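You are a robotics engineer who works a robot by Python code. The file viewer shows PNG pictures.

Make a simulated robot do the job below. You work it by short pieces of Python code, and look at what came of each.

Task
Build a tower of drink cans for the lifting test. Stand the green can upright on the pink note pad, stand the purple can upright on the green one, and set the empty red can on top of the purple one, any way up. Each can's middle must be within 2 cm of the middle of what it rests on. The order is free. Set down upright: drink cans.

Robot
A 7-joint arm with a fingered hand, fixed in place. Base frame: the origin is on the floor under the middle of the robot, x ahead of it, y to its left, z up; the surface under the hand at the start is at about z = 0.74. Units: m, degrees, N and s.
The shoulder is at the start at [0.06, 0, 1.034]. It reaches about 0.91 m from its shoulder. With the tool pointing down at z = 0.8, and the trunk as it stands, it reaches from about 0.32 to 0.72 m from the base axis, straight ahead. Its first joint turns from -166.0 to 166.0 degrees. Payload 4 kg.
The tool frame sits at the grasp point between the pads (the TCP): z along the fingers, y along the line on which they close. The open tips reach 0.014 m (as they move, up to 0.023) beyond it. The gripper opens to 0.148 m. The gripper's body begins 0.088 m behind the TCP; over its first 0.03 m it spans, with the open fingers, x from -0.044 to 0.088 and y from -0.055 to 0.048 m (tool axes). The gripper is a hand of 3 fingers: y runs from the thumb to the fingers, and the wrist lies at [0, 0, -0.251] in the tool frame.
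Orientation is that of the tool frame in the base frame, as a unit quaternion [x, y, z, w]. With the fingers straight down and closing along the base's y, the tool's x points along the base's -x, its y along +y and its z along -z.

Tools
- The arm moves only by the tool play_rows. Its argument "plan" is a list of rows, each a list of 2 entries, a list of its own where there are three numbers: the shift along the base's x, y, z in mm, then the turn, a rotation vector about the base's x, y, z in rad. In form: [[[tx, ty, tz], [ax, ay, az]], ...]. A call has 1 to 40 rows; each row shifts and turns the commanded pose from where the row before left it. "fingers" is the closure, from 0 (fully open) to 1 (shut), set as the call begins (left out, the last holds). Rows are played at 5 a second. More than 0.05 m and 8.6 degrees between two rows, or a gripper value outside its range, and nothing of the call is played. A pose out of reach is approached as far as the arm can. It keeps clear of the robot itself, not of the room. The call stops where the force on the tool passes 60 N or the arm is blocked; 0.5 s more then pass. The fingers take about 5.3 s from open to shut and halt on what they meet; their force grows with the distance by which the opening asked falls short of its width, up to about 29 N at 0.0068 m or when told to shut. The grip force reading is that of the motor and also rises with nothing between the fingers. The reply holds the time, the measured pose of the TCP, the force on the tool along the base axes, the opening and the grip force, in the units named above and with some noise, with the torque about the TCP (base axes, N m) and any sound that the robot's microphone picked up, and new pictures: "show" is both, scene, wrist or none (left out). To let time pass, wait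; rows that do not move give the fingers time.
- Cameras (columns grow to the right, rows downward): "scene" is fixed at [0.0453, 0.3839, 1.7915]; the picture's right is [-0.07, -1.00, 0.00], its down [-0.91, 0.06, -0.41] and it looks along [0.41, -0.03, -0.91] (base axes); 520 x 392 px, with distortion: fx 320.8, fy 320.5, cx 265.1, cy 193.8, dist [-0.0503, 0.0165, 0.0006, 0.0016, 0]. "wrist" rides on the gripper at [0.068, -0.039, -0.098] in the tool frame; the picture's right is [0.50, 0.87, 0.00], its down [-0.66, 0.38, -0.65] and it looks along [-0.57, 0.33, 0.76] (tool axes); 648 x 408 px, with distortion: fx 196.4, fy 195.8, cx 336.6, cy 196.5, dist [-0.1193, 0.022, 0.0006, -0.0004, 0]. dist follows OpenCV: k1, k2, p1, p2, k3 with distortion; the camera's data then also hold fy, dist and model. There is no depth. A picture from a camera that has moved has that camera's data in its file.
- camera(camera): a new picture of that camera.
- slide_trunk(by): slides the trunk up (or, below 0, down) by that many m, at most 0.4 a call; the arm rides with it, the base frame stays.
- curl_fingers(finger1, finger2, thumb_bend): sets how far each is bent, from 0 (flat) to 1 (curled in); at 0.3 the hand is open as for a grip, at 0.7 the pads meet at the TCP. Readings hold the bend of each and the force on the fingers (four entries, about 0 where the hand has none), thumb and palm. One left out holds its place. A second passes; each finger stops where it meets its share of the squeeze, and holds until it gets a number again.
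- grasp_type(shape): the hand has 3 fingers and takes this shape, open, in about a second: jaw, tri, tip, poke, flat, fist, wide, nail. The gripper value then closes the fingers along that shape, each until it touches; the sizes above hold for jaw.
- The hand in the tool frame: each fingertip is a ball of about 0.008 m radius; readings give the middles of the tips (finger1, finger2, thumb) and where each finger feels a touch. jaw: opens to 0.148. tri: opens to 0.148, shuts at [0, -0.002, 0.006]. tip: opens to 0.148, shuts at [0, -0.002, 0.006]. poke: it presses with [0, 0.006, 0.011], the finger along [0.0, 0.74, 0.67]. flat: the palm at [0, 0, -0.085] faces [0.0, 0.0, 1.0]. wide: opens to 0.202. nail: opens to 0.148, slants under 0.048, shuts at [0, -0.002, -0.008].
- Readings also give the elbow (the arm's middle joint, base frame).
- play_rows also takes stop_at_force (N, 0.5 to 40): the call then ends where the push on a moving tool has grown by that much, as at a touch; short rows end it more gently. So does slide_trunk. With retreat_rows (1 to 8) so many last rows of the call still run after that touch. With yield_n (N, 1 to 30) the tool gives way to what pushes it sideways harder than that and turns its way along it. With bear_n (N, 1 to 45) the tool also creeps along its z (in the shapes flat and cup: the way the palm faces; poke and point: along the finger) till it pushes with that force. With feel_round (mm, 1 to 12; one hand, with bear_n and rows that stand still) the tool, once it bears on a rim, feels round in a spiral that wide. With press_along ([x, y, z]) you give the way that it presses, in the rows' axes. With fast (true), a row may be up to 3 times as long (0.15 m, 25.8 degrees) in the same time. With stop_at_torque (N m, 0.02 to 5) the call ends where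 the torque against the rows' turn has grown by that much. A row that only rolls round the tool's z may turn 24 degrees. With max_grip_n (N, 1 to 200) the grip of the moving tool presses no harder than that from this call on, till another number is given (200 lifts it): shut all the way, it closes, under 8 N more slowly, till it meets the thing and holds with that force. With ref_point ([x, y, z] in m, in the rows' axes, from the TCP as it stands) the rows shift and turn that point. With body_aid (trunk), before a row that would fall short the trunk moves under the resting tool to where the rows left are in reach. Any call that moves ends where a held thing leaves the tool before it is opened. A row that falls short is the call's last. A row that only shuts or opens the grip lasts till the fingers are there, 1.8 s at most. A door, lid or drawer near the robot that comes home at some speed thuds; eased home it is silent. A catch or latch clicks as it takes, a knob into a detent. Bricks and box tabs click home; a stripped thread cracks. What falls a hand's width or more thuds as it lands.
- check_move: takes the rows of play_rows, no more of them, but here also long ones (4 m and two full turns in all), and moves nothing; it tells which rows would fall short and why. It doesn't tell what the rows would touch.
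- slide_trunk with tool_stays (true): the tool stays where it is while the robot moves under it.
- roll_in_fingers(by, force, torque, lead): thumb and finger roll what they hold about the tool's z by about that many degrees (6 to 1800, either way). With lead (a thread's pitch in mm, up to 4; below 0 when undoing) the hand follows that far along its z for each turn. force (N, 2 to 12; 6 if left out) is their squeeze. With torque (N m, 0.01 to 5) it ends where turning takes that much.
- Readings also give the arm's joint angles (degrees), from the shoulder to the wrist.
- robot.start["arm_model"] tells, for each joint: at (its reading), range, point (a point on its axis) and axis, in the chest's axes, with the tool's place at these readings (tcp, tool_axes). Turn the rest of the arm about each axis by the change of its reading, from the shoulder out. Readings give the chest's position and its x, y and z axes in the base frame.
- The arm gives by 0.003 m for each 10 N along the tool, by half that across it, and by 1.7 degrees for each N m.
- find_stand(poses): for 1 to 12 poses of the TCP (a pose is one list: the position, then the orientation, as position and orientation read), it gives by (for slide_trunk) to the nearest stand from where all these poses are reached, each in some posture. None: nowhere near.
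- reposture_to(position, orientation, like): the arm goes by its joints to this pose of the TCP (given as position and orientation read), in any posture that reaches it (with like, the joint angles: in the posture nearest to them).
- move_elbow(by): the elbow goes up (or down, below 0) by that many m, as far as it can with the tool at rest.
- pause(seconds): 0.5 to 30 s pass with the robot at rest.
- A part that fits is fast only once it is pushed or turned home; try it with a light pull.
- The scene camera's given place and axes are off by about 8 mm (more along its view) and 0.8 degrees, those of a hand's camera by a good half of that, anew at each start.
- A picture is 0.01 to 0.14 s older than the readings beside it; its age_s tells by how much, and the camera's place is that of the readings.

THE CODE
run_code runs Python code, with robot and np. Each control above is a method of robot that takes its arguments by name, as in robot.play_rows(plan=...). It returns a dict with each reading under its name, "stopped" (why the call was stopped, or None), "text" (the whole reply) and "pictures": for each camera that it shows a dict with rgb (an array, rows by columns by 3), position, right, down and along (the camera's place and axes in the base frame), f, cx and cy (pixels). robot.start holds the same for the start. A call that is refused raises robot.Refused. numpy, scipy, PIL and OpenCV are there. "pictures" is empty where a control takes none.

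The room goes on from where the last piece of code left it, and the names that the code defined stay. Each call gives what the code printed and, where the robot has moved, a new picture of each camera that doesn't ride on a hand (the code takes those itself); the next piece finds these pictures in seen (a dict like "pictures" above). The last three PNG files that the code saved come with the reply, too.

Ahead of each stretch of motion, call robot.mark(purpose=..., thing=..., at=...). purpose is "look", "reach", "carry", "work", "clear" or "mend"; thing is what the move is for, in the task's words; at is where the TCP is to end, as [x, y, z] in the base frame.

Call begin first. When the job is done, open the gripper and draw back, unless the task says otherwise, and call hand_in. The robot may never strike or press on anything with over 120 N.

Request:
begin()

```text
The code runs in /workdir/runs/start0.
t: 0.0
position: [0.2478, 0.4544, 1.1616]
orientation: [0.0, 1.0, 0.0, -0.001]
wrist_force: [0.5, -0.2, 0.4]
torque: [0.02, 0.0, 0.02]
opening: 0.1478
grasp_force: 0.0
shape: jaw
bend: [0.3, 0.3, 0.3]
finger forces: [0.0, 0.0, 0.1, 0.0, 0.0, 0.0]
fingertips: [[0.071, 0.0407, 0.0059], [-0.0705, 0.041, 0.0064], [0.0002, -0.082, 0.0055]]
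joint angles: [-63.4, 26.1, 7.3, 54.0, -3.2, 100.1, -20.6]
elbow: [0.1392, 0.1633, 1.3194]
trunk travel left (down, up): [-0.469, 0.121]
chest position: [0.0, 0.0007, 1.0336]
chest axes: [[1.0, 0.0, 0.0], [0.0, 1.0, -0.0002], [0.0, 0.0002, 1.0]]
at 0 s; pictures: scene
```

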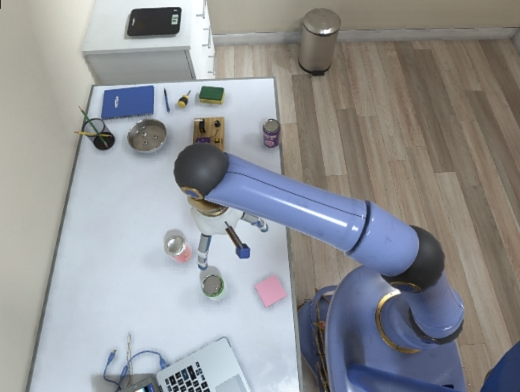

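```python
from PIL import Image
import cv2
print({k:v for k,v in robot.start.items() if k not in('pictures','text')})
s=robot.camera(camera='scene'); w=robot.camera(camera='wrist')
S=s['pictures']['scene']; W=w['pictures']['wrist']
print({k:v for k,v in S.items() if k!='rgb'}); print({k:v for k,v in W.items() if k!='rgb'})
Image.fromarray(S['rgb']).resize((1560,1176),Image.LANCZOS).save('s.png')
Image.fromarray(W['rgb']).resize((1296,816),Image.LANCZOS).save('w.png')
```

```text
{'stopped': None, 't': 0.0, 'position': [0.2478, 0.4544, 1.1616], 'orientation': [0.0, 1.0, 0.0, -0.001], 'wrist_force': [0.5, -0.2, 0.4], 'torque': [0.02, 0.0, 0.02], 'opening': 0.1478, 'grasp_force': 0.0, 'shape': 'jaw', 'bend': [0.3, 0.3, 0.3], 'finger forces': [0.0, 0.0, 0.1, 0.0, 0.0, 0.0], 'fingertips': [[0.071, 0.0407, 0.0059], [-0.0705, 0.041, 0.0064], [0.0002, -0.082, 0.0055]], 'joint angles': [-63.4, 26.1, 7.3, 54.0, -3.2, 100.1, -20.6], 'elbow': [0.1392, 0.1633, 1.3194], 'trunk travel left (down, up)': [-0.469, 0.121], 'chest position': [0.0, 0.0007, 1.0336], 'chest axes': [[1.0, 0.0, 0.0], [0.0, 1.0, -0.0002], [0.0, 0.0002, 1.0]], 'arm_model': {'at': [-63.39, 26.06, 7.3, 54.03, -3.24, 100.08, -20.6], 'range': [[-164.0, 164.0], [-84.0, 118.0], [-147.0, 147.0], [2.0, 147.0], [-164.0, 164.0], [-115.0, 115.0], [-172.0, 172.0]], 'point': [[0.06, -0.0002, -0.1617], [0.06, -0.0002, 0.0002], [0.0799, 0.0394, 0.0909], [0.1367, 0.1631, 0.2867], [0.1722, 0.2517, 0.3407], [0.2485, 0.4544, 0.3793], [0.2485, 0.4544, 0.3093]], 'axis': [[0.0, 0.0002, -1.0], [-0.894, 0.448, 0.0001], [0.1968, 0.3925, 0.8984], [-0.9379, 0.3423, 0.0559], [0.3467, 0.9215, 0.1753], [-0.936, 0.3521, 0.0002], [-0.0001, 0.0004, -1.0]], 'slides': [False, False, False, False, False, False, False], 'tcp': [0.2485, 0.4545, 0.1286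], 'tool_axes': [[-1.0, 0.0004, 0.0001], [0.0004, 1.0, 0.0004], [-0.0001, 0.0004, -1.0]]}}
{'position': array([0.0453, 0.3839, 1.7915]), 'right': array([-0.0655, -0.9979,  0.    ]), 'down': array([-0.9119,  0.0598, -0.4061]), 'along': array([ 0.4052, -0.0266, -0.9138]), 'f': 320.8, 'cx': 265.1, 'cy': 193.8, 'fy': 320.5, 'dist': array([-0.0503,  0.0165,  0.0006,  0.0016,  0.    ]), 'model': 'radial', 'age_s': 0.058}
{'position': array([0.1802, 0.4153, 1.2591]), 'right': array([-0.4988,  0.8667,  0.0014]), 'down': array([0.6562, 0.3765, 0.6541]), 'along': array([ 0.5663,  0.3272, -0.7565]), 'f': 196.4, 'cx': 336.6, 'cy': 196.5, 'fy': 195.8, 'dist': array([-0.1193,  0.022 ,  0.0006, -0.0004,  0.    ]), 'model': 'radial', 'age_s': 0.04}
at 0 s; pictures: s.png, w.png
```

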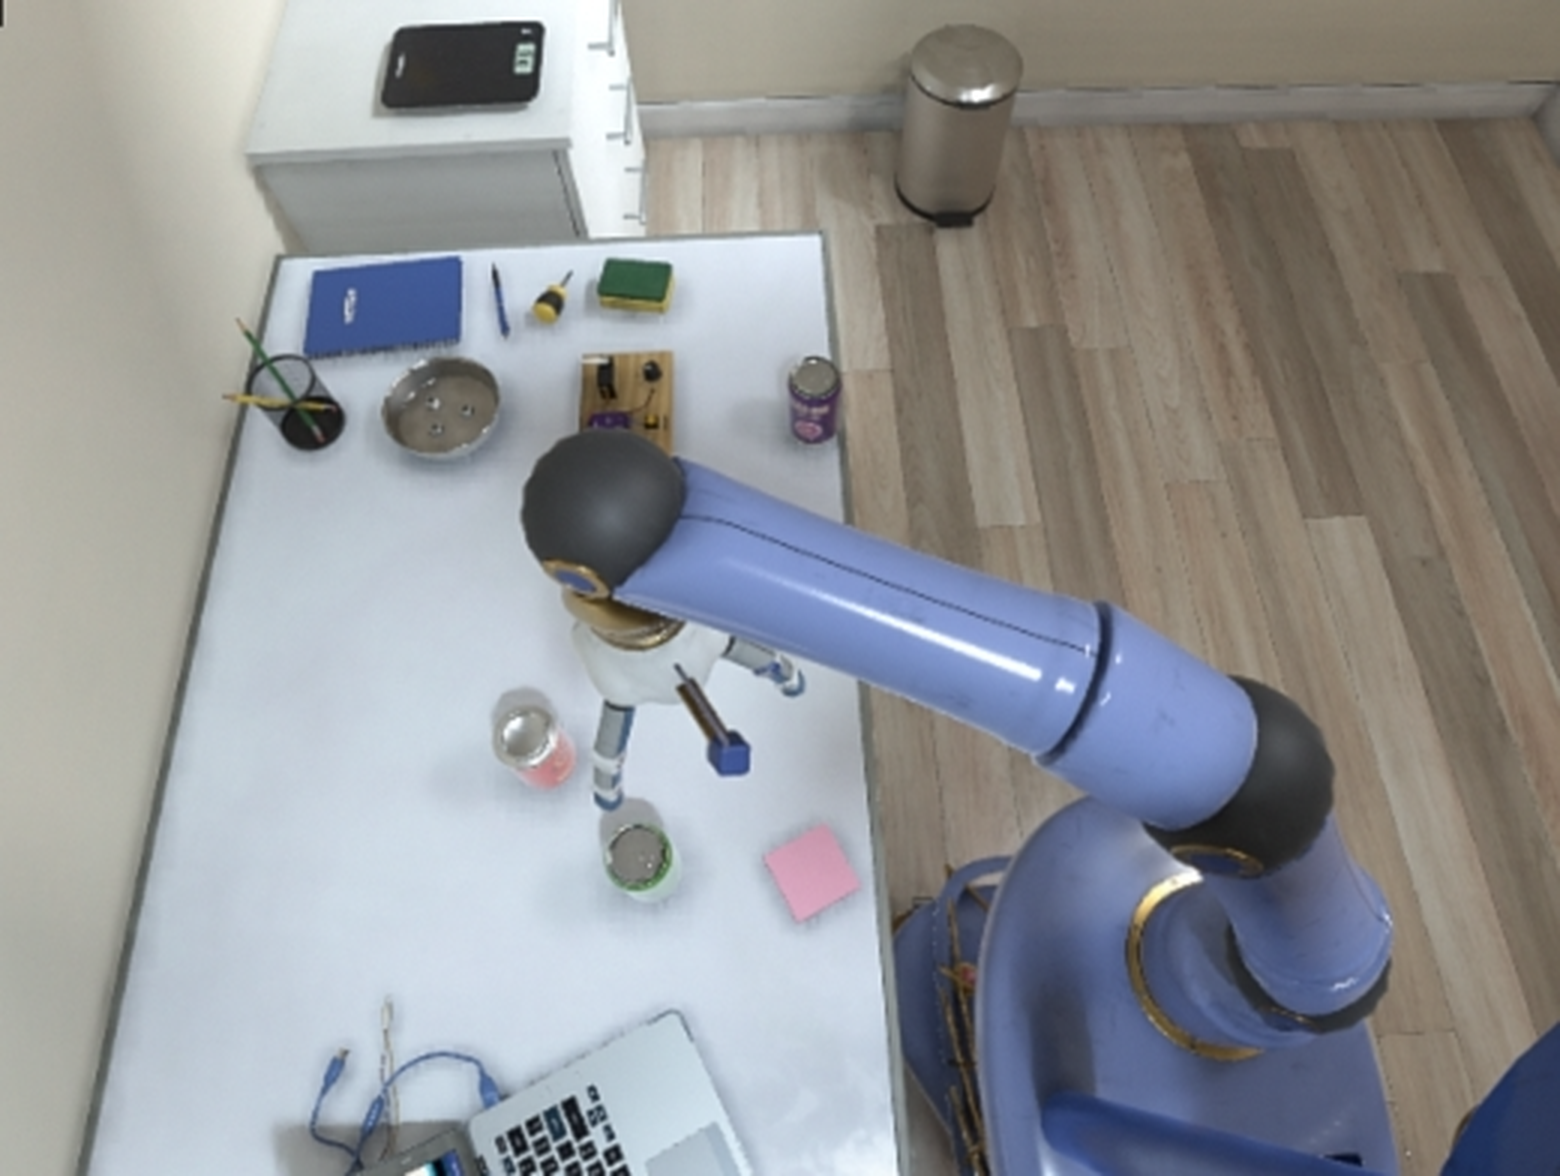

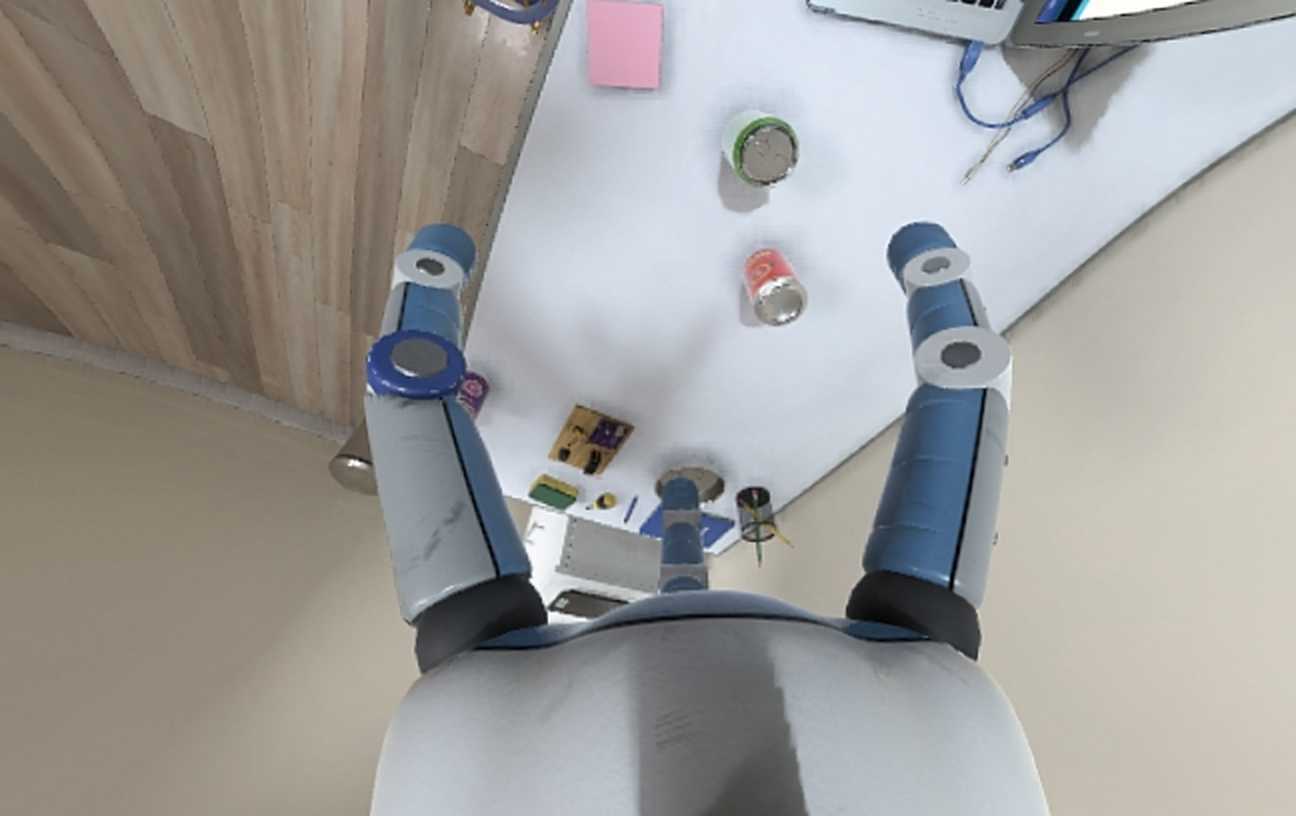

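```python
from scipy.spatial.transform import Rotation as Rot
def avg(cam,n=6):
    ps=[robot.camera(camera=cam)['pictures'][cam] for _ in range(n)]
    P=dict(ps[-1]); P['rgb']=np.mean([p['rgb'].astype(float) for p in ps],0).round().astype(np.uint8)
    for k in('position','right','down','along'): P[k]=np.mean([p[k] for p in ps],0)
    return P
S0=avg('scene'); W0=avg('wrist')
def K(P): return np.array([[P['f'],0,P['cx']],[0,P['fy'],P['cy']],[0,0,1.]])
def Rm(P):
    R=np.array([P['right'],P['down'],P['along']]).T
    u,_,v=np.linalg.svd(R); return u@v
def ray(P,u,v):
    x=cv2.undistortPointsIter(np.array([[[u,v]]],float),K(P),np.array(P['dist']),None,None,(3,100,1e-9))[0,0]
    d=Rm(P)@np.array([x[0],x[1],1]); return d/np.linalg.norm(d)
def onz(P,u,v,z):
    d=ray(P,u,v); return P['position']+d*(z-P['position'][2])/d[2]
def proj(P,X):
    X=(np.atleast_2d(X)-P['position'])@Rm(P)
    return cv2.projectPoints(X,np.zeros(3),np.zeros(3),K(P),np.array(P['dist']))[0][:,0]
def crop(P,u,v,r=25,k=12):
    im=Image.fromarray(P['rgb']).crop((u-r,v-r,u+r,v+r)).resize((2*r*k,2*r*k),Image.BICUBIC); return im
def mont(ims,name,cols=3):
    w,h=ims[0].size; rows=(len(ims)+cols-1)//cols
    M=Image.new('RGB',(w*min(cols,len(ims)),h*rows))
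    for i,m in enumerate(ims): M.paste(m,((i%cols)*w,(i//cols)*h))
    M.save(name)
mont([crop(S0,213,286),crop(S0,178,248),crop(S0,271,133),crop(S0,270,291)],'s.png',2)
mont([crop(W0,381,75),crop(W0,387,143),crop(W0,236,197),crop(W0,312,25)],'w.png',2)
```

```text
at 0 s; pictures: s.png, w.png
```

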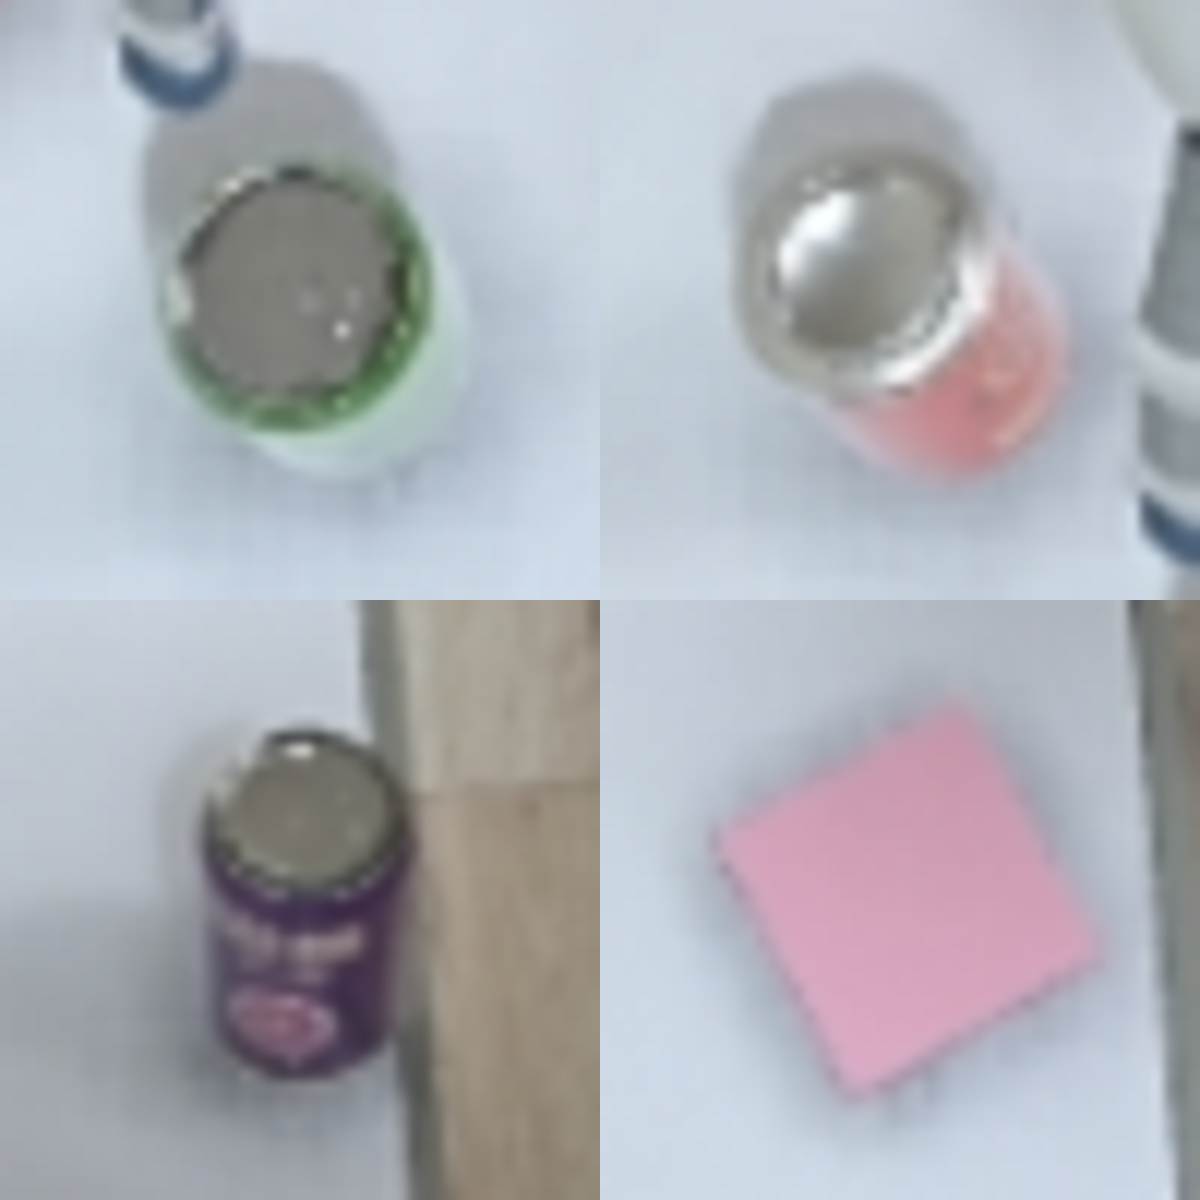

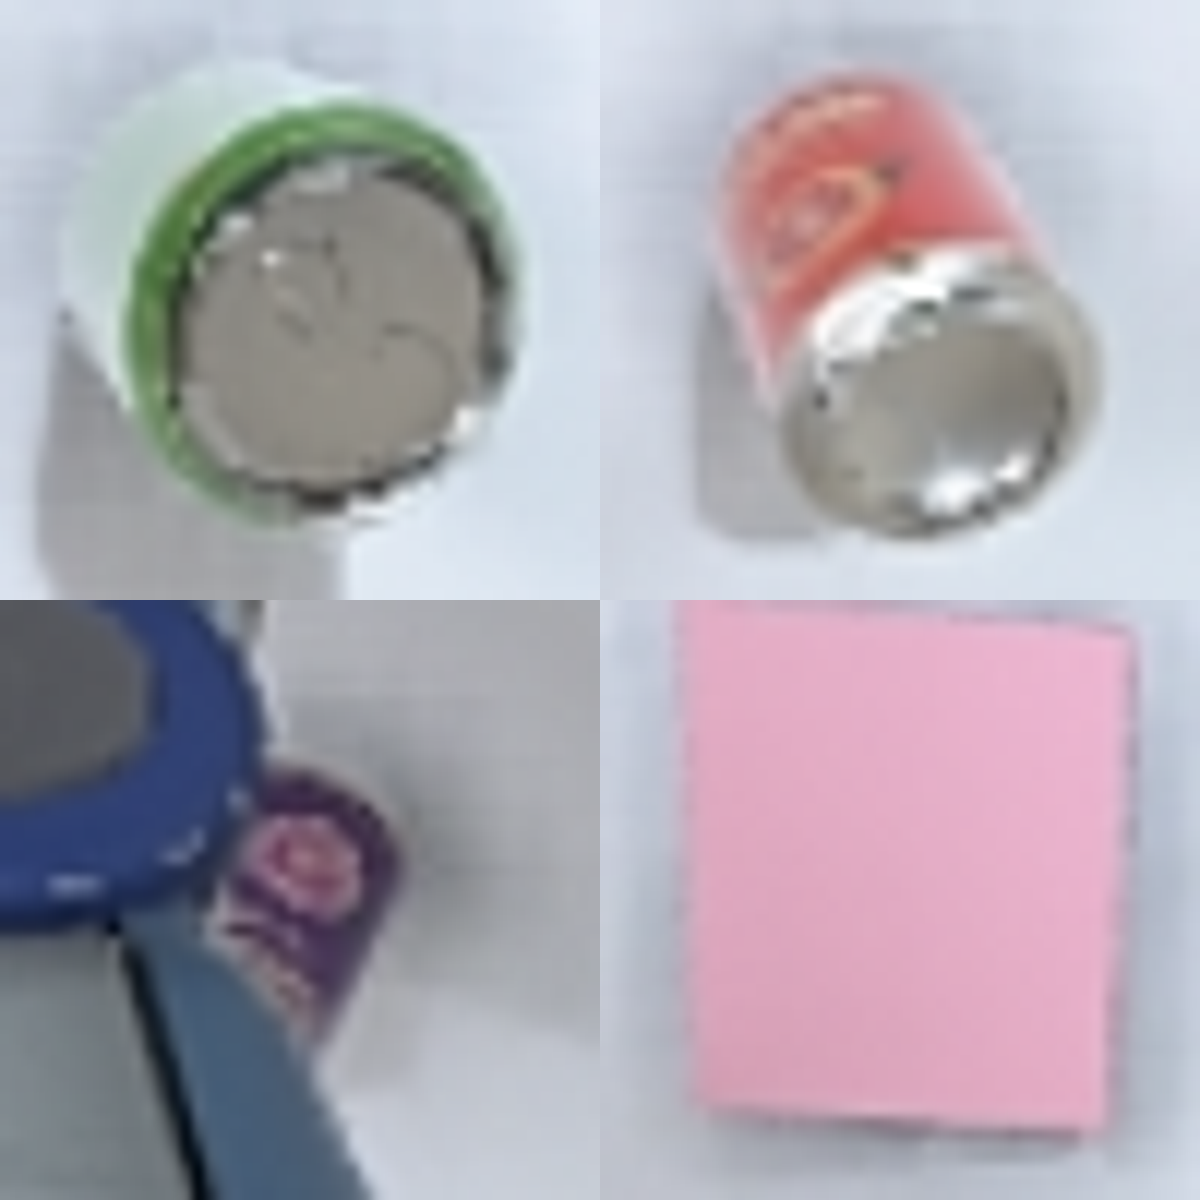

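```python
def px(u,v,x,y,r=25,k=12): return (u-r+x/k-0.5, v-r+y/k-0.5)
def tri(obs):
    A=np.zeros((3,3));b=np.zeros(3);L=[]
    for P,(u,v) in obs:
        d=ray(P,u,v);M=np.eye(3)-np.outer(d,d);A+=M;b+=M@P['position'];L.append((M,P['position']))
    X=np.linalg.solve(A,b);return X.round(4),[round(float(np.linalg.norm(M@(X-p))),4) for M,p in L]
gS=px(213,286,290,287); gW=px(381,75,338,328)
rS=px(178,248,868-600,268); rW=px(387,143,945-600,410)
print('green',tri([(S0,gS),(W0,gW)])); print('red',tri([(S0,rS),(W0,rW)]))
for z in(0.84,0.855,0.87):
    print(z,onz(S0,*gS,z),onz(W0,*gW,z),onz(S0,*rS,z),onz(W0,*rW,z),onz(S0,*px(271,133,308,812-600),z))
padS=[px(270,291,x-600,y-600) for x,y in[(712,838),(964,695),(1106,955),(852,1106)]]
padW=[px(312,25,x-600,y-600) for x,y in[(1108,1134),(697,1103),(675,590),(1134,630)]]
for a,b in zip(padS,padW): print(tri([(S0,a),(W0,b)]),onz(S0,*a,0.75),onz(W0,*b,0.75))
# green rim/body dia
print(np.linalg.norm(onz(W0,*px(381,75,168,340),0.855)-onz(W0,*px(381,75,508,320),0.855)), np.linalg.norm(onz(W0,*px(381,75,125,330),0.845)-onz(W0,*px(381,75,525,300),0.845)))
```

```text
green (array([0.1882, 0.5267, 0.839 ]), [0.0038, 0.0038])
red (array([0.3169, 0.6473, 0.8206]), [0.0037, 0.0037])
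0.84 [0.19045213 0.52968658 0.84      ] [0.18594765 0.52325449 0.84      ] [0.3153017  0.64205673 0.84      ] [0.30715956 0.63685309 0.84      ] [0.73565644 0.31680835 0.84      ]
0.855 [0.18816386 0.52738832 0.855     ] [0.18574194 0.51939069 0.855     ] [0.31104524 0.637987   0.855     ] [0.30261555 0.62892349 0.855     ] [0.72477326 0.31786602 0.855     ]
0.87 [0.1858756  0.52509005 0.87      ] [0.18553622 0.51552689 0.87      ] [0.30678878 0.63391727 0.87      ] [0.29807154 0.62099388 0.87      ] [0.71389008 0.31892369 0.87      ]
(array([0.1926, 0.4075, 0.7597]), [0.0025, 0.0025]) [0.19304282 0.41004679 0.75      ] [0.19379086 0.40490862 0.75      ]
(array([0.2229, 0.3415, 0.7693]), [0.0003, 0.0003]) [0.22603267 0.34084657 0.75      ] [0.22482331 0.33838464 0.75      ]
(array([0.1572, 0.3082, 0.7587]), [0.0022, 0.0022]) [0.15655866 0.30915721 0.75      ] [0.15829186 0.30470172 0.75      ]
(array([0.125, 0.375, 0.744]), [0.0029, 0.0029]) [0.12338051 0.37772987 0.75      ] [0.12672839 0.3728963  0.75      ]
0.0526688165884334 0.06325018931376096
at 0 s; pictures: none, as the robot has not moved
```

```python
R0=Rot.from_quat([0,1,0,0])
def ori(yaw=0,tilt=0,az=0):
    # yaw about z from R0, then lean tool z toward azimuth az
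    a=np.radians(az); ax=np.array([np.sin(a),-np.cos(a),0])
    return Rot.from_rotvec(ax*np.radians(tilt))*Rot.from_euler('z',yaw,degrees=True)*R0
print(ori(0,20,25).apply([0,0,1]))
last=robot.start
def cur(): return np.array(last['position']),Rot.from_quat(last['orientation'])
def chk(ps):
    p,R=cur(); rows=[]
    for q,Q in ps:
        rows.append([((np.array(q)-p)*1000).tolist(),(Q*R.inv()).as_rotvec().tolist()]); p,R=np.array(q),Q
    return robot.check_move(plan=rows)['text']
print(chk([([0.187,0.523,0.92],R0),([0.187,0.523,0.81],R0),([0.175,0.356,0.82],R0),([0.175,0.356,1.12],R0),([0.31,0.638,0.9],R0),([0.31,0.638,0.81],R0)]))
for t in(16,19,22,25):
    print(t,chk([([0.735,0.317,0.82],ori(-5,t,25))]))
    print(robot.find_stand(poses=[[0.735,0.317,0.82]+ori(-5,t,25).as_quat().tolist()])['text'])
```

```text
[ 0.30997552  0.14454396 -0.93969262]
would fall short: row 5, 6 (row 5: the arm is stretched; short by 0.047 m and 0.0 degrees; no clear posture reaches the last pose from here; it does with the tool turned by [30.0, 0.0, 0.0] degrees about the base axes; with body_aid the robot looks for a place from which the rows are in reach)
fingertips at the last pose, as now bent (base frame): [[0.24, 0.679, 0.804], [0.382, 0.679, 0.804], [0.311, 0.556, 0.804]]
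16 would fall short: row 1 (row 1: the arm is stretched; short by 0.024 m and 1.0 degrees; no clear posture reaches the last pose from here; it does with the tool turned by [19.0, -23.0, 2.0] degrees about the base axes; with body_aid the robot looks for a place from which the rows are in reach)
fingertips at the last pose, as now bent (base frame): [[0.672, 0.366, 0.803], [0.809, 0.351, 0.837], [0.731, 0.237, 0.803]]
by: None
19 every row is in reach
fingertips at the last pose, as now bent (base frame): [[0.672, 0.366, 0.801], [0.808, 0.351, 0.842], [0.732, 0.237, 0.801]]
by: None
22 every row is in reach
fingertips at the last pose, as now bent (base frame): [[0.673, 0.367, 0.799], [0.807, 0.35, 0.846], [0.733, 0.238, 0.799]]
by: None
25 every row is in reach
fingertips at the last pose, as now bent (base frame): [[0.674, 0.367, 0.797], [0.805, 0.35, 0.85], [0.734, 0.238, 0.798]]
by: None
at 0 s; pictures: scene
```

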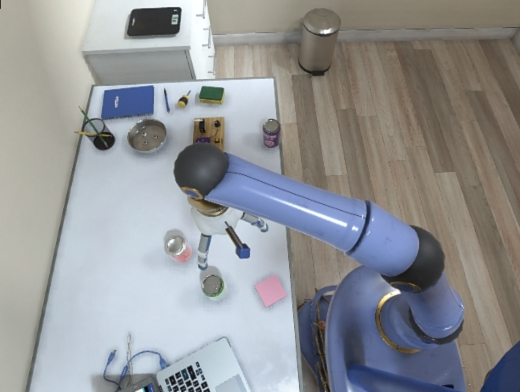

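```python
from scipy.spatial.transform import Slerp
from scipy.ndimage import gaussian_filter1d
def rows_for(wps,v=0.2,w=30,blend=0.03,start=None,ease=0.6):
    p,R=start if start else cur()
    Ps=[p]+[np.array(q,float) for q,_ in wps]; Rs=[R]+[Q for _,Q in wps]
    T=[0]
    for i in range(1,len(Ps)):
        T.append(T[-1]+max(np.linalg.norm(Ps[i]-Ps[i-1])/v,np.degrees((Rs[i]*Rs[i-1].inv()).magnitude())/w,1e-3))
    T=np.array(T); N=2001; tt=np.linspace(0,T[-1],N)
    X=np.array([np.interp(tt,T,[q[k] for q in Ps]) for k in range(3)]).T
    if len(wps)>1 and blend>0:
        sg=min(blend/v/2/(T[-1]/N),N/5); 
        Xp=np.vstack([2*X[0]-X[:0:-1],X,2*X[-1]-X[-2::-1]]); X=gaussian_filter1d(Xp,sg,axis=0)[N-1:2*N-1]
    sl=Slerp(T,Rot.concatenate(Rs))
    e=min(ease,T[-1]*1.0+0.1); n=max(2,int(np.ceil((T[-1]+e)/0.2)))
    u=(np.arange(n)+0.5)*0.2; vel=np.minimum(1,np.minimum(u,n*0.2-u)/e); s=np.clip(np.cumsum(vel)/vel.sum()*T[-1],0,T[-1])
    rows=[]
    for si in s:
        q=np.array([np.interp(si,tt,X[:,k]) for k in range(3)]); Q=sl(si)
        rows.append([((q-p)*1000).tolist(),(Q*R.inv()).as_rotvec().tolist()]); p,R=q,Q
    return rows
def rep(r):
    global last; last=r; print(r['text'])
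    return r
def go(wps,v=0.2,w=30,blend=0.03,**kw):
    return rep(robot.play_rows(plan=rows_for(wps,v,w,blend),**kw))
robot.mark(purpose='reach',thing='green can',at=[0.187,0.523,0.81])
go([([0.187,0.523,0.915],R0)],fingers=0.2)
W1=avg('wrist'); S1=avg('scene'); r1=last
Image.fromarray(W1['rgb']).resize((1296,816),Image.LANCZOS).save('w.png')
Image.fromarray(S1['rgb']).resize((1560,1176),Image.LANCZOS).save('s.png')
```

```text
t: 2.5
position: [0.1868, 0.5229, 0.9137]
orientation: [0.0, 1.0, -0.001, -0.001]
wrist_force: [-0.1, -0.5, 0.4]
torque: [0.0, 0.01, -0.02]
opening: 0.1179
grasp_force: 0.0
shape: jaw
bend: [0.38, 0.38, 0.38]
finger forces: [0.1, 0.0, 0.0, 0.0, 0.1, 0.0]
fingertips: [[0.0584, 0.0326, 0.0055], [-0.0578, 0.0332, 0.0057], [-0.0003, -0.0674, 0.0057]]
joint angles: [-70.3, 37.7, 9.2, 79.4, -6.3, 63.5, -9.5]
elbow: [0.1289, 0.221, 1.2772]
joints allow a turn about the tool's z of: [210.0, -190.0]
trunk travel left (down, up): [-0.469, 0.121]
chest position: [0.0, 0.0006, 1.0336]
chest axes: [[1.0, 0.0, 0.0], [0.0, 1.0, -0.0001], [0.0, 0.0001, 1.0]]
at 2 s; pictures: scene, w.png, s.png
```

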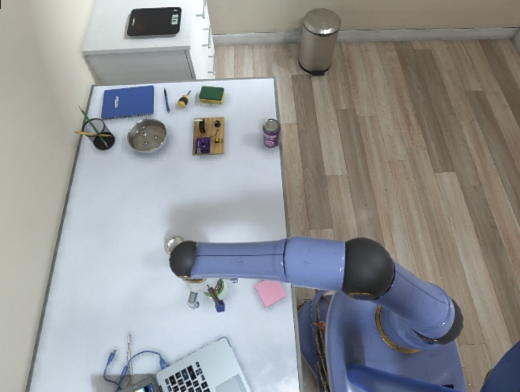

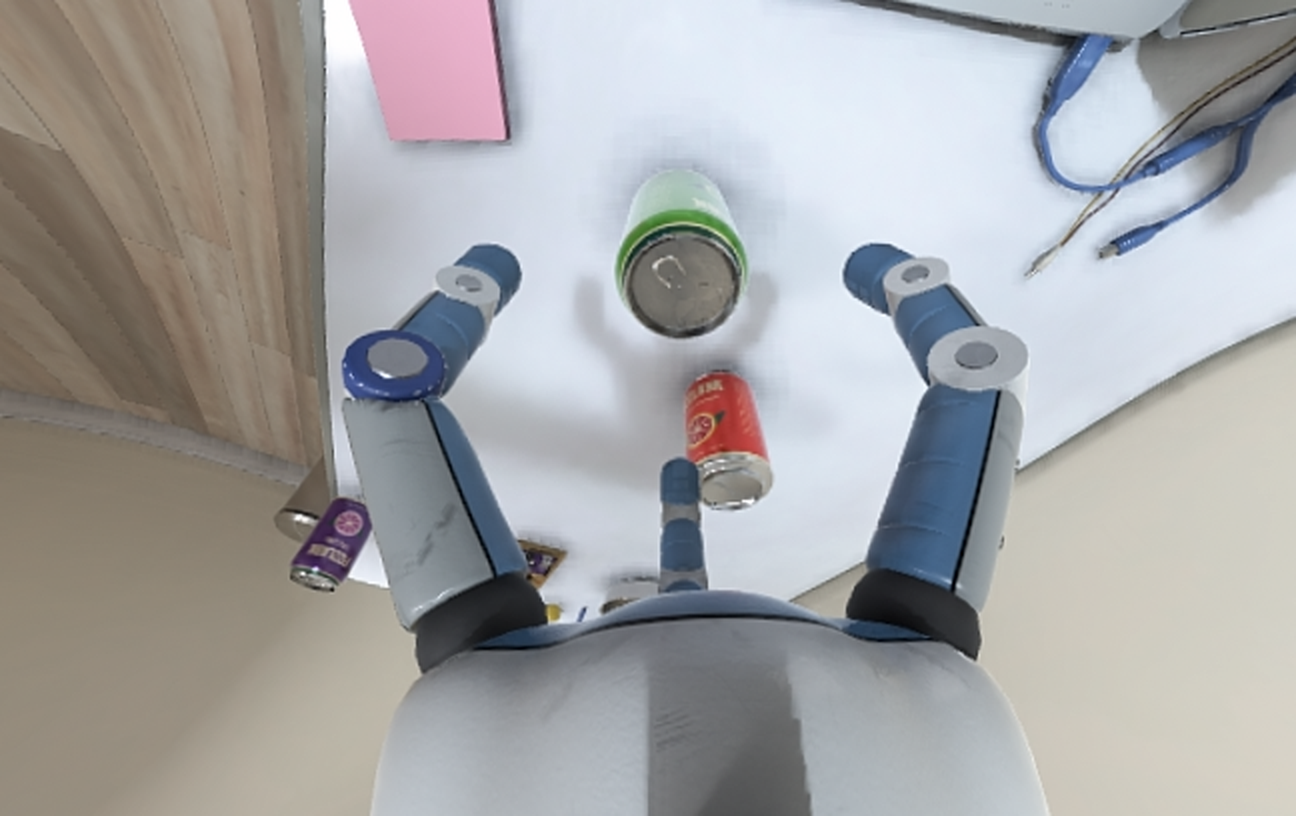

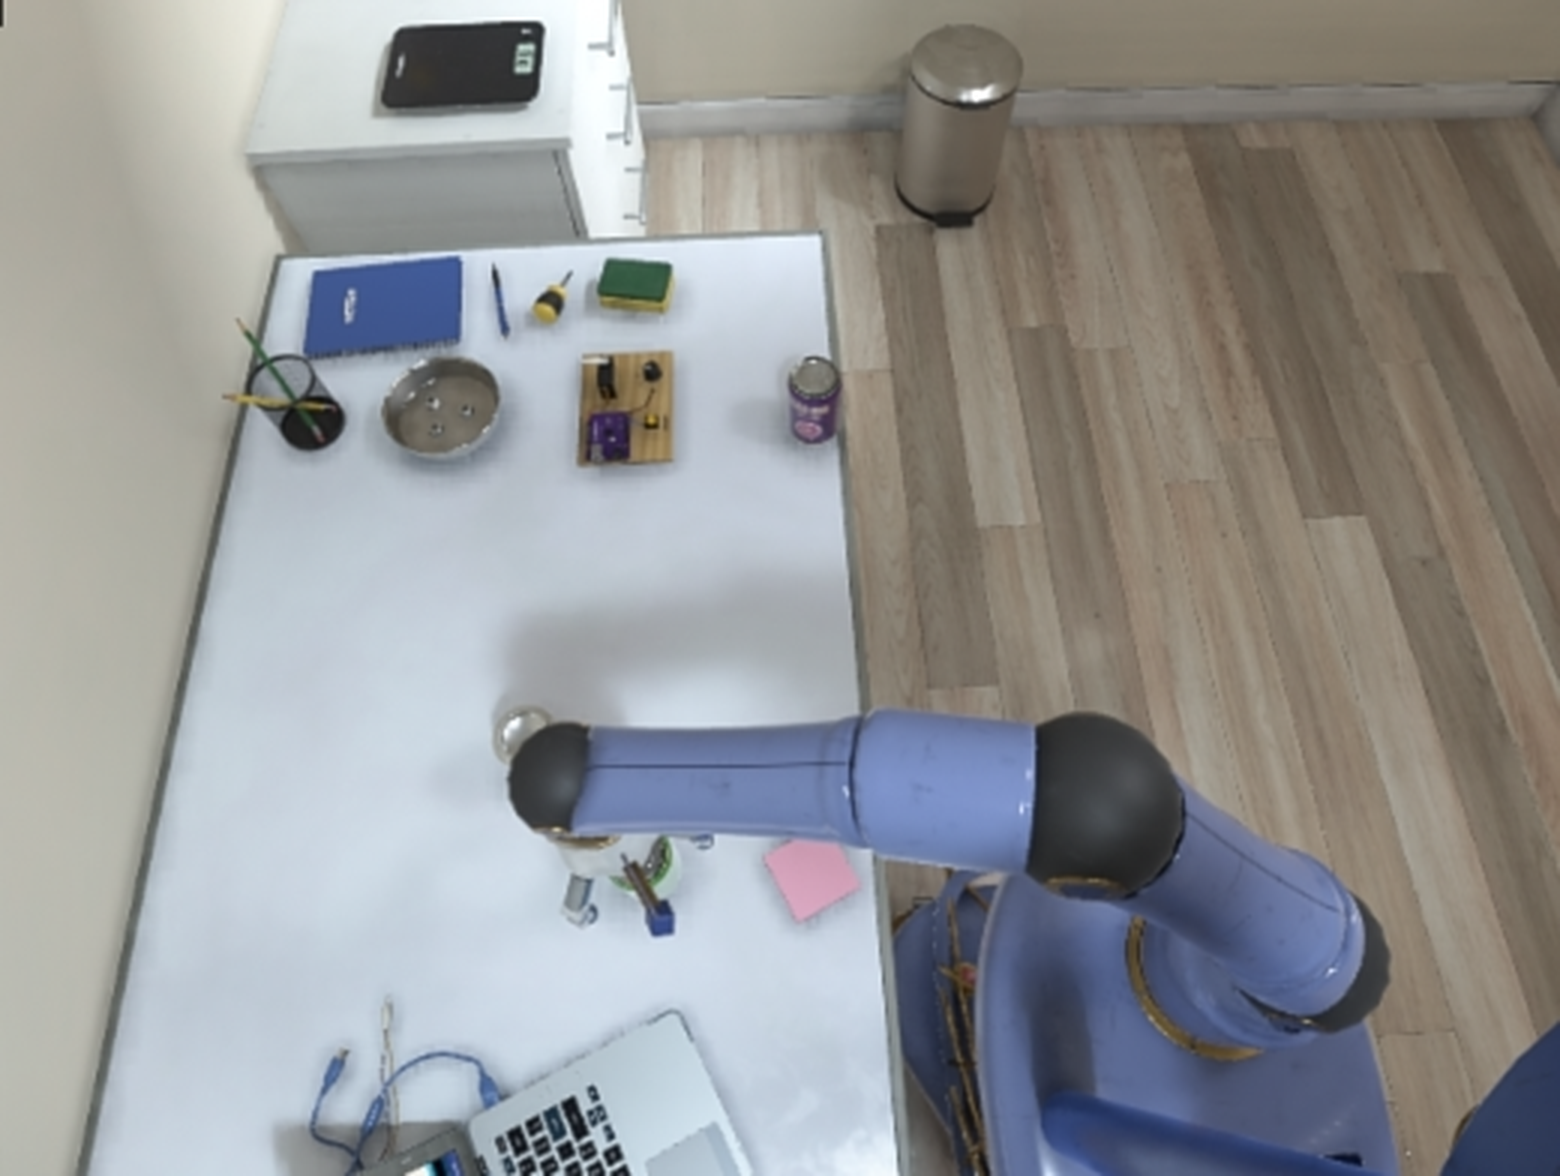

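```python
mont([crop(W1,341,128,50,6),crop(W1,365,220,50,6),crop(W1,166,272,25,12),crop(W1,222,50,50,6)],'w.png',2)
mont([crop(W1,245,138),crop(W1,437,138),crop(W1,340,240),crop(W1,545,125)],'w2.png',2)
mont([crop(W0,220,128),crop(W0,461,128),crop(S0,120,345),crop(W0,495,85)],'w3.png',2)
```

```text
at 2 s; pictures: w.png, w2.png, w3.png
```

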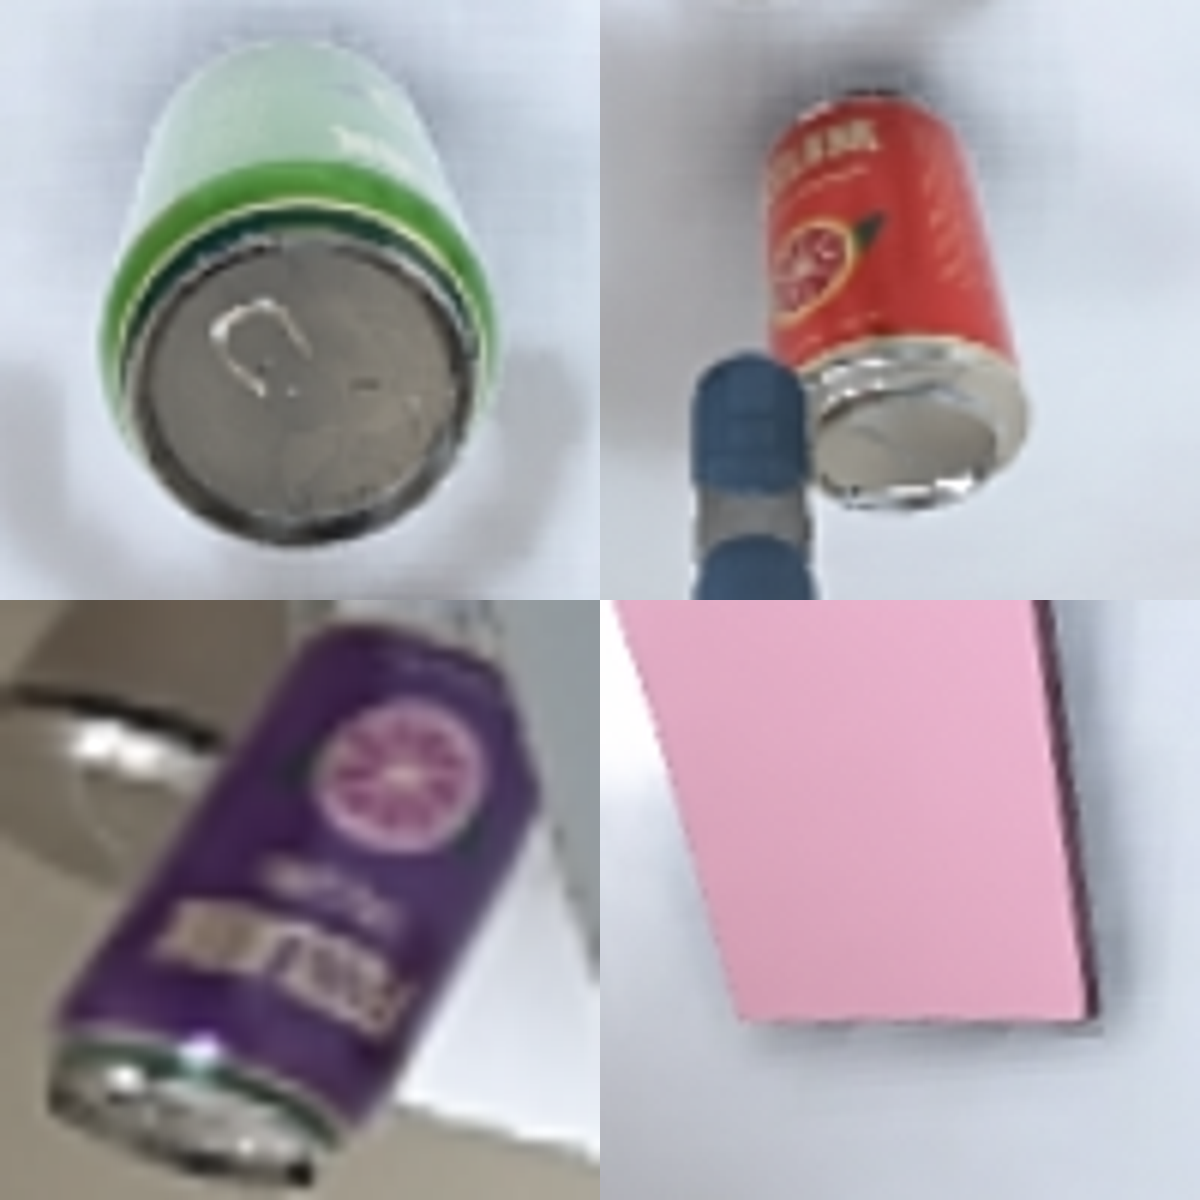

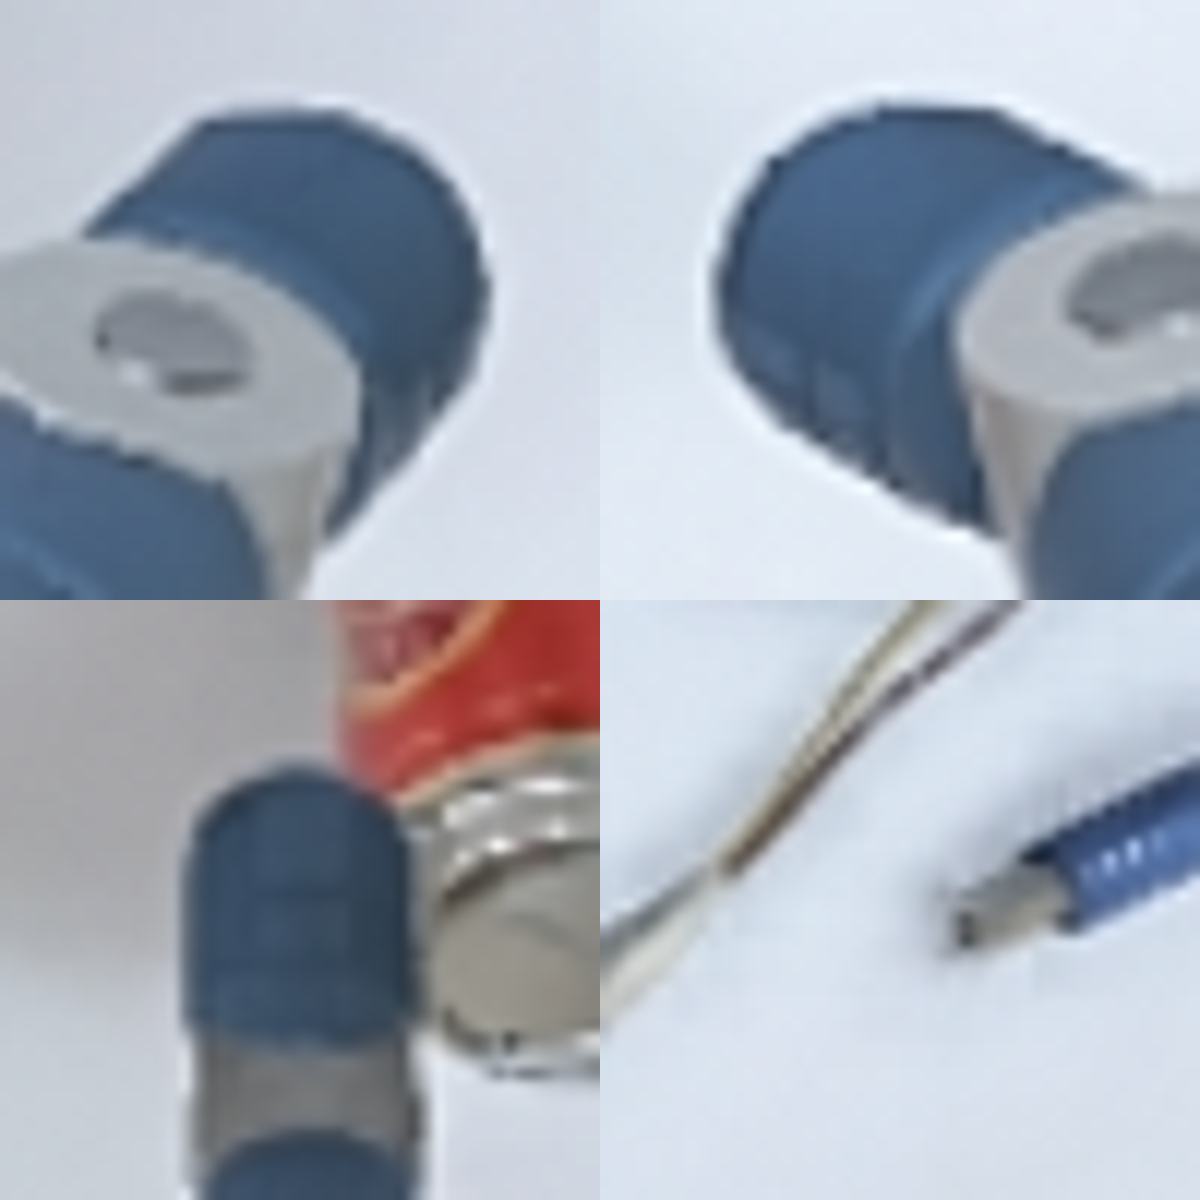

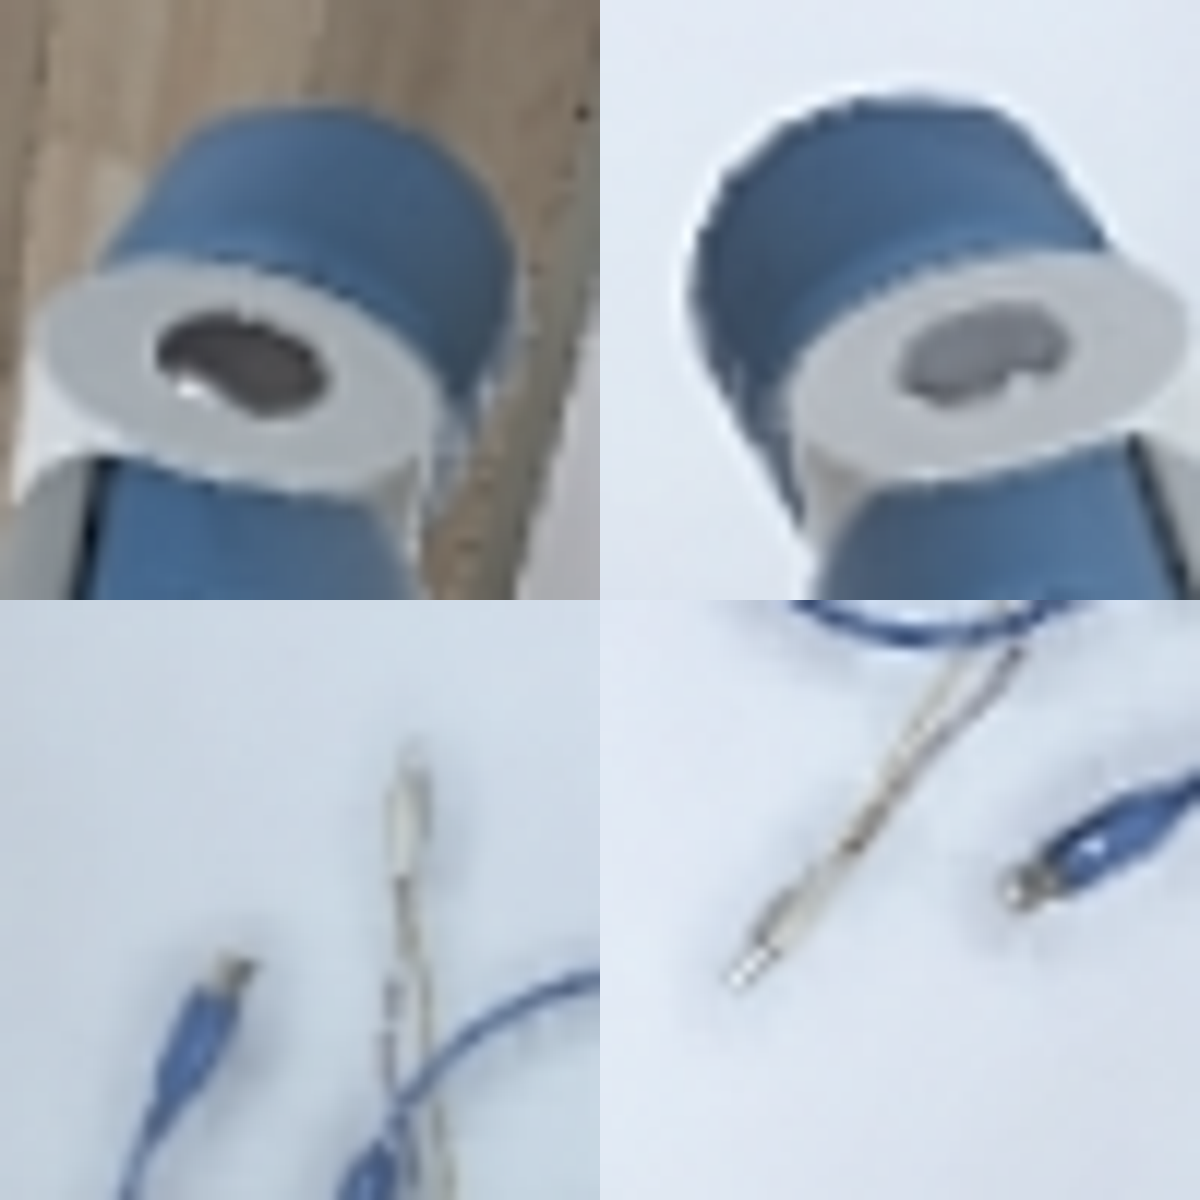

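```python
from scipy.optimize import least_squares
V={'S0':S0,'W0':W0,'W1':W1}
def corr(P,d):
    Q=dict(P); R=Rm(P); R2=R@Rot.from_rotvec(d[:3]).as_matrix()
    Q['position']=P['position']+R@d[3:]; Q['right'],Q['down'],Q['along']=R2.T; return Q
pts={'p0':[('S0',padS[0]),('W0',padW[0]),('W1',px(222,50,1085-600,1019-600,50,6))],
'p1':[('S0',padS[1]),('W0',padW[1]),('W1',px(222,50,740-600,1020-600,50,6))],
'p2':[('S0',padS[2])],'p3':[('S0',padS[3]),('W0',padW[3])],
'usb':[('S0',px(120,345,220,992-600)),('W0',px(495,85,1052-600,875-600)),('W1',px(545,125,1052-600,890-600))],
'wh':[('S0',px(120,345,403,875-600)),('W0',px(495,85,843-600,857-600)),('W1',px(545,125,722-600,872-600))]}
circ={'g':[('W1',[px(341,128,x,y,50,6) for x,y in[(298,228),(128,385),(474,385),(300,548),(178,498),(425,495),(175,272),(425,275)]]),
 ('W0',[px(381,75,x,y) for x,y in[(168,340),(345,146),(507,320),(330,508),(215,205),(455,190),(455,455)]]),
 ('S0',[px(213,286,x,y) for x,y in[(295,167),(410,275),(285,405),(170,295),(375,370),(200,208)]])],
 'r':[('W1',[px(365,220,x-600,y,50,6) for x,y in[(905,395),(812,455),(997,440),(905,502)]]),
 ('W0',[px(387,143,x-600,y) for x,y in[(965,305),(1068,400),(940,520),(825,425)]]),
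 ('S0',[px(178,248,x-600,y) for x,y in[(770,275),(870,170),(965,255),(860,360)]])],
 'p':[('W1',[px(166,272,x,y-600) for x,y in[(50,1090),(315,1175),(190,1088),(170,1172)]]),
 ('S0',[px(271,133,x,y-600) for x,y in[(310,730),(402,812),(308,895),(212,815)]])]}
def tipsW(r): return np.array(r['position'])+Rot.from_quat(r['orientation']).apply(np.array(r['fingertips']))
# nominal mount
Rc=np.array([[0.5,0.866,0],[-0.6562,0.3789,-0.6526],[-0.5652,0.3263,0.7577]]).T
pc=np.array([0.068,-0.0393,-0.098])
def toolpose(P):
    R=Rm(P)@Rc.T; return P['position']-R@pc,R
print(toolpose(W1),toolpose(W0))
def tipsN(P,rho):
    p,R=toolpose(P); return p+np.array([[.866*rho,.5*rho,.0057],[-.866*rho,.5*rho,.0057],[0,-rho,.0057]])@R.T
known=[('W1',tipsN(W1,0.0669),[px(437,138,905-600,285),px(340,240,300,880-600),px(245,138,300,287)]),
       ('W0',tipsN(W0,0.0819)[[0,2]],[px(461,128,900-600,285),px(220,128,315,288)])]
for n,X,o in known: print(proj(V[n],X),o)
th=np.linspace(0,2*np.pi,181)
def cres(P,c,ob):
    U=proj(P,np.c_[c[0]+c[3]*np.cos(th),c[1]+c[3]*np.sin(th),np.full_like(th,c[2])]); out=[]
    for o in ob:
        M=(U[1:]+U[:-1])/2; i=np.argmin(np.linalg.norm(M-o,axis=1)); t=U[i+1]-U[i]; t/=np.linalg.norm(t); d=np.array(o)-U[i]; out.append(t[0]*d[1]-t[1]*d[0])
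    return np.array(out)
init={'p0':[.193,.407,.75],'p1':[.225,.34,.75],'p2':[.157,.307,.75],'p3':[.125,.375,.75],'usb':onz(S0,*pts['usb'][0][1],.745),'wh':onz(S0,*pts['wh'][0][1],.745),'g':[.187,.523,.85,.027],'r':[.31,.638,.85,.024],'p':[.73,.317,.855,.027]}
def BA():
    names=list(pts)+list(circ); x0=np.concatenate([np.zeros(12)]+[init[n] for n in names])
    def un(x):
        o={};i=12
        for n in names: k=len(init[n]);o[n]=x[i:i+k];i+=k
        return o
    def f(x):
        o=un(x); C={n:corr(P,x[:6] if n[0]=='W' else x[6:12]) for n,P in V.items()}
        r=[x[:3]/0.006,x[3:6]/0.003,x[6:9]/0.01,x[9:12]/np.array([.006,.006,.012])]
        for n,ob in pts.items():
            for v,u in ob: r.append((proj(C[v],o[n])[0]-u)/0.5)
        for n,ob in circ.items():
            for v,u in ob: r.append(cres(C[v],o[n],u)/0.6)
        for v,X,u in known: r.append((proj(C[v],X)-u).ravel()/1.0)
        r.append(np.array([o['p%d'%i][2]-o['p0'][2] for i in(1,2,3)])/0.0003)
        return np.concatenate(r)
    s=least_squares(f,x0,x_scale=0.01,diff_step=None); o=un(s.x)
    sd=un(np.sqrt(np.diag(np.linalg.inv(s.jac.T@s.jac))))
    print('rms',np.sqrt(np.mean(s.fun**2)),'max',np.abs(s.fun).max(),s.x[:12].round(4))
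    for n in o: print(n,o[n].round(4),sd[n].round(4))
    print('pad',np.mean([o['p%d'%i] for i in range(4)],0).round(4),[np.linalg.norm(o['p%d'%i]-o['p%d'%((i+1)%4)]).round(4) for i in range(4)])
    return s.x[:6],s.x[6:12],o
dW,dS,O=BA()
```

```text
(array([0.1887671 , 0.52418204, 0.91627633]), array([[-1.00002166e+00,  9.26155116e-04,  2.33910890e-03],
       [ 8.68297192e-04,  9.99995917e-01,  4.20871878e-04],
       [-2.32288528e-03,  4.55668724e-04, -9.99995201e-01]])) (array([0.24834693, 0.45472091, 1.16124841]), array([[-1.00002339e+00,  1.43552199e-03,  9.07371346e-04],
       [ 1.37860396e-03,  9.99992940e-01,  2.19315666e-03],
       [-8.88453336e-04,  2.22708439e-03, -9.99995208e-01]]))
[[437.41197748 138.4380788 ]
 [336.63328239 244.17895943]
 [235.74876335 138.37293923]] [(436.9166666666667, 136.25), (339.5, 237.83333333333334), (244.5, 136.41666666666666)]
[[462.75051492 127.09151413]
 [210.31459573 126.9925553 ]] [(460.5, 126.25), (220.75, 126.5)]
rms 0.7131257250975297 max 2.6275067320685768 [-0.0158  0.0083  0.0115 -0.0042  0.0009 -0.0062  0.0012 -0.0046 -0.0134
  0.0002  0.0013  0.0107]
p0 [0.1963 0.4094 0.749 ] [0.001  0.0008 0.0021]
p1 [0.2284 0.3424 0.749 ] [0.0013 0.0012 0.0021]
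p2 [0.1609 0.3096 0.749 ] [0.002  0.002  0.0022]
p3 [0.1283 0.3774 0.749 ] [0.0012 0.0011 0.0022]
usb [0.0216 0.8327 0.7479] [0.0014 0.0031 0.0028]
wh [0.0467 0.7912 0.745 ] [0.0013 0.003  0.003 ]
g [0.1895 0.5261 0.8523 0.0271] [0.0009 0.0007 0.002  0.0003]
r [0.3096 0.6388 0.8539 0.0235] [0.0014 0.0014 0.0016 0.0004]
p [0.7233 0.3265 0.8546 0.0275] [0.0046 0.0024 0.002  0.001 ]
pad [0.1785 0.3597 0.749 ] [np.float64(0.0743), np.float64(0.075), np.float64(0.0752), np.float64(0.0752)]
at 2 s; pictures: none, as the robot has not moved
```

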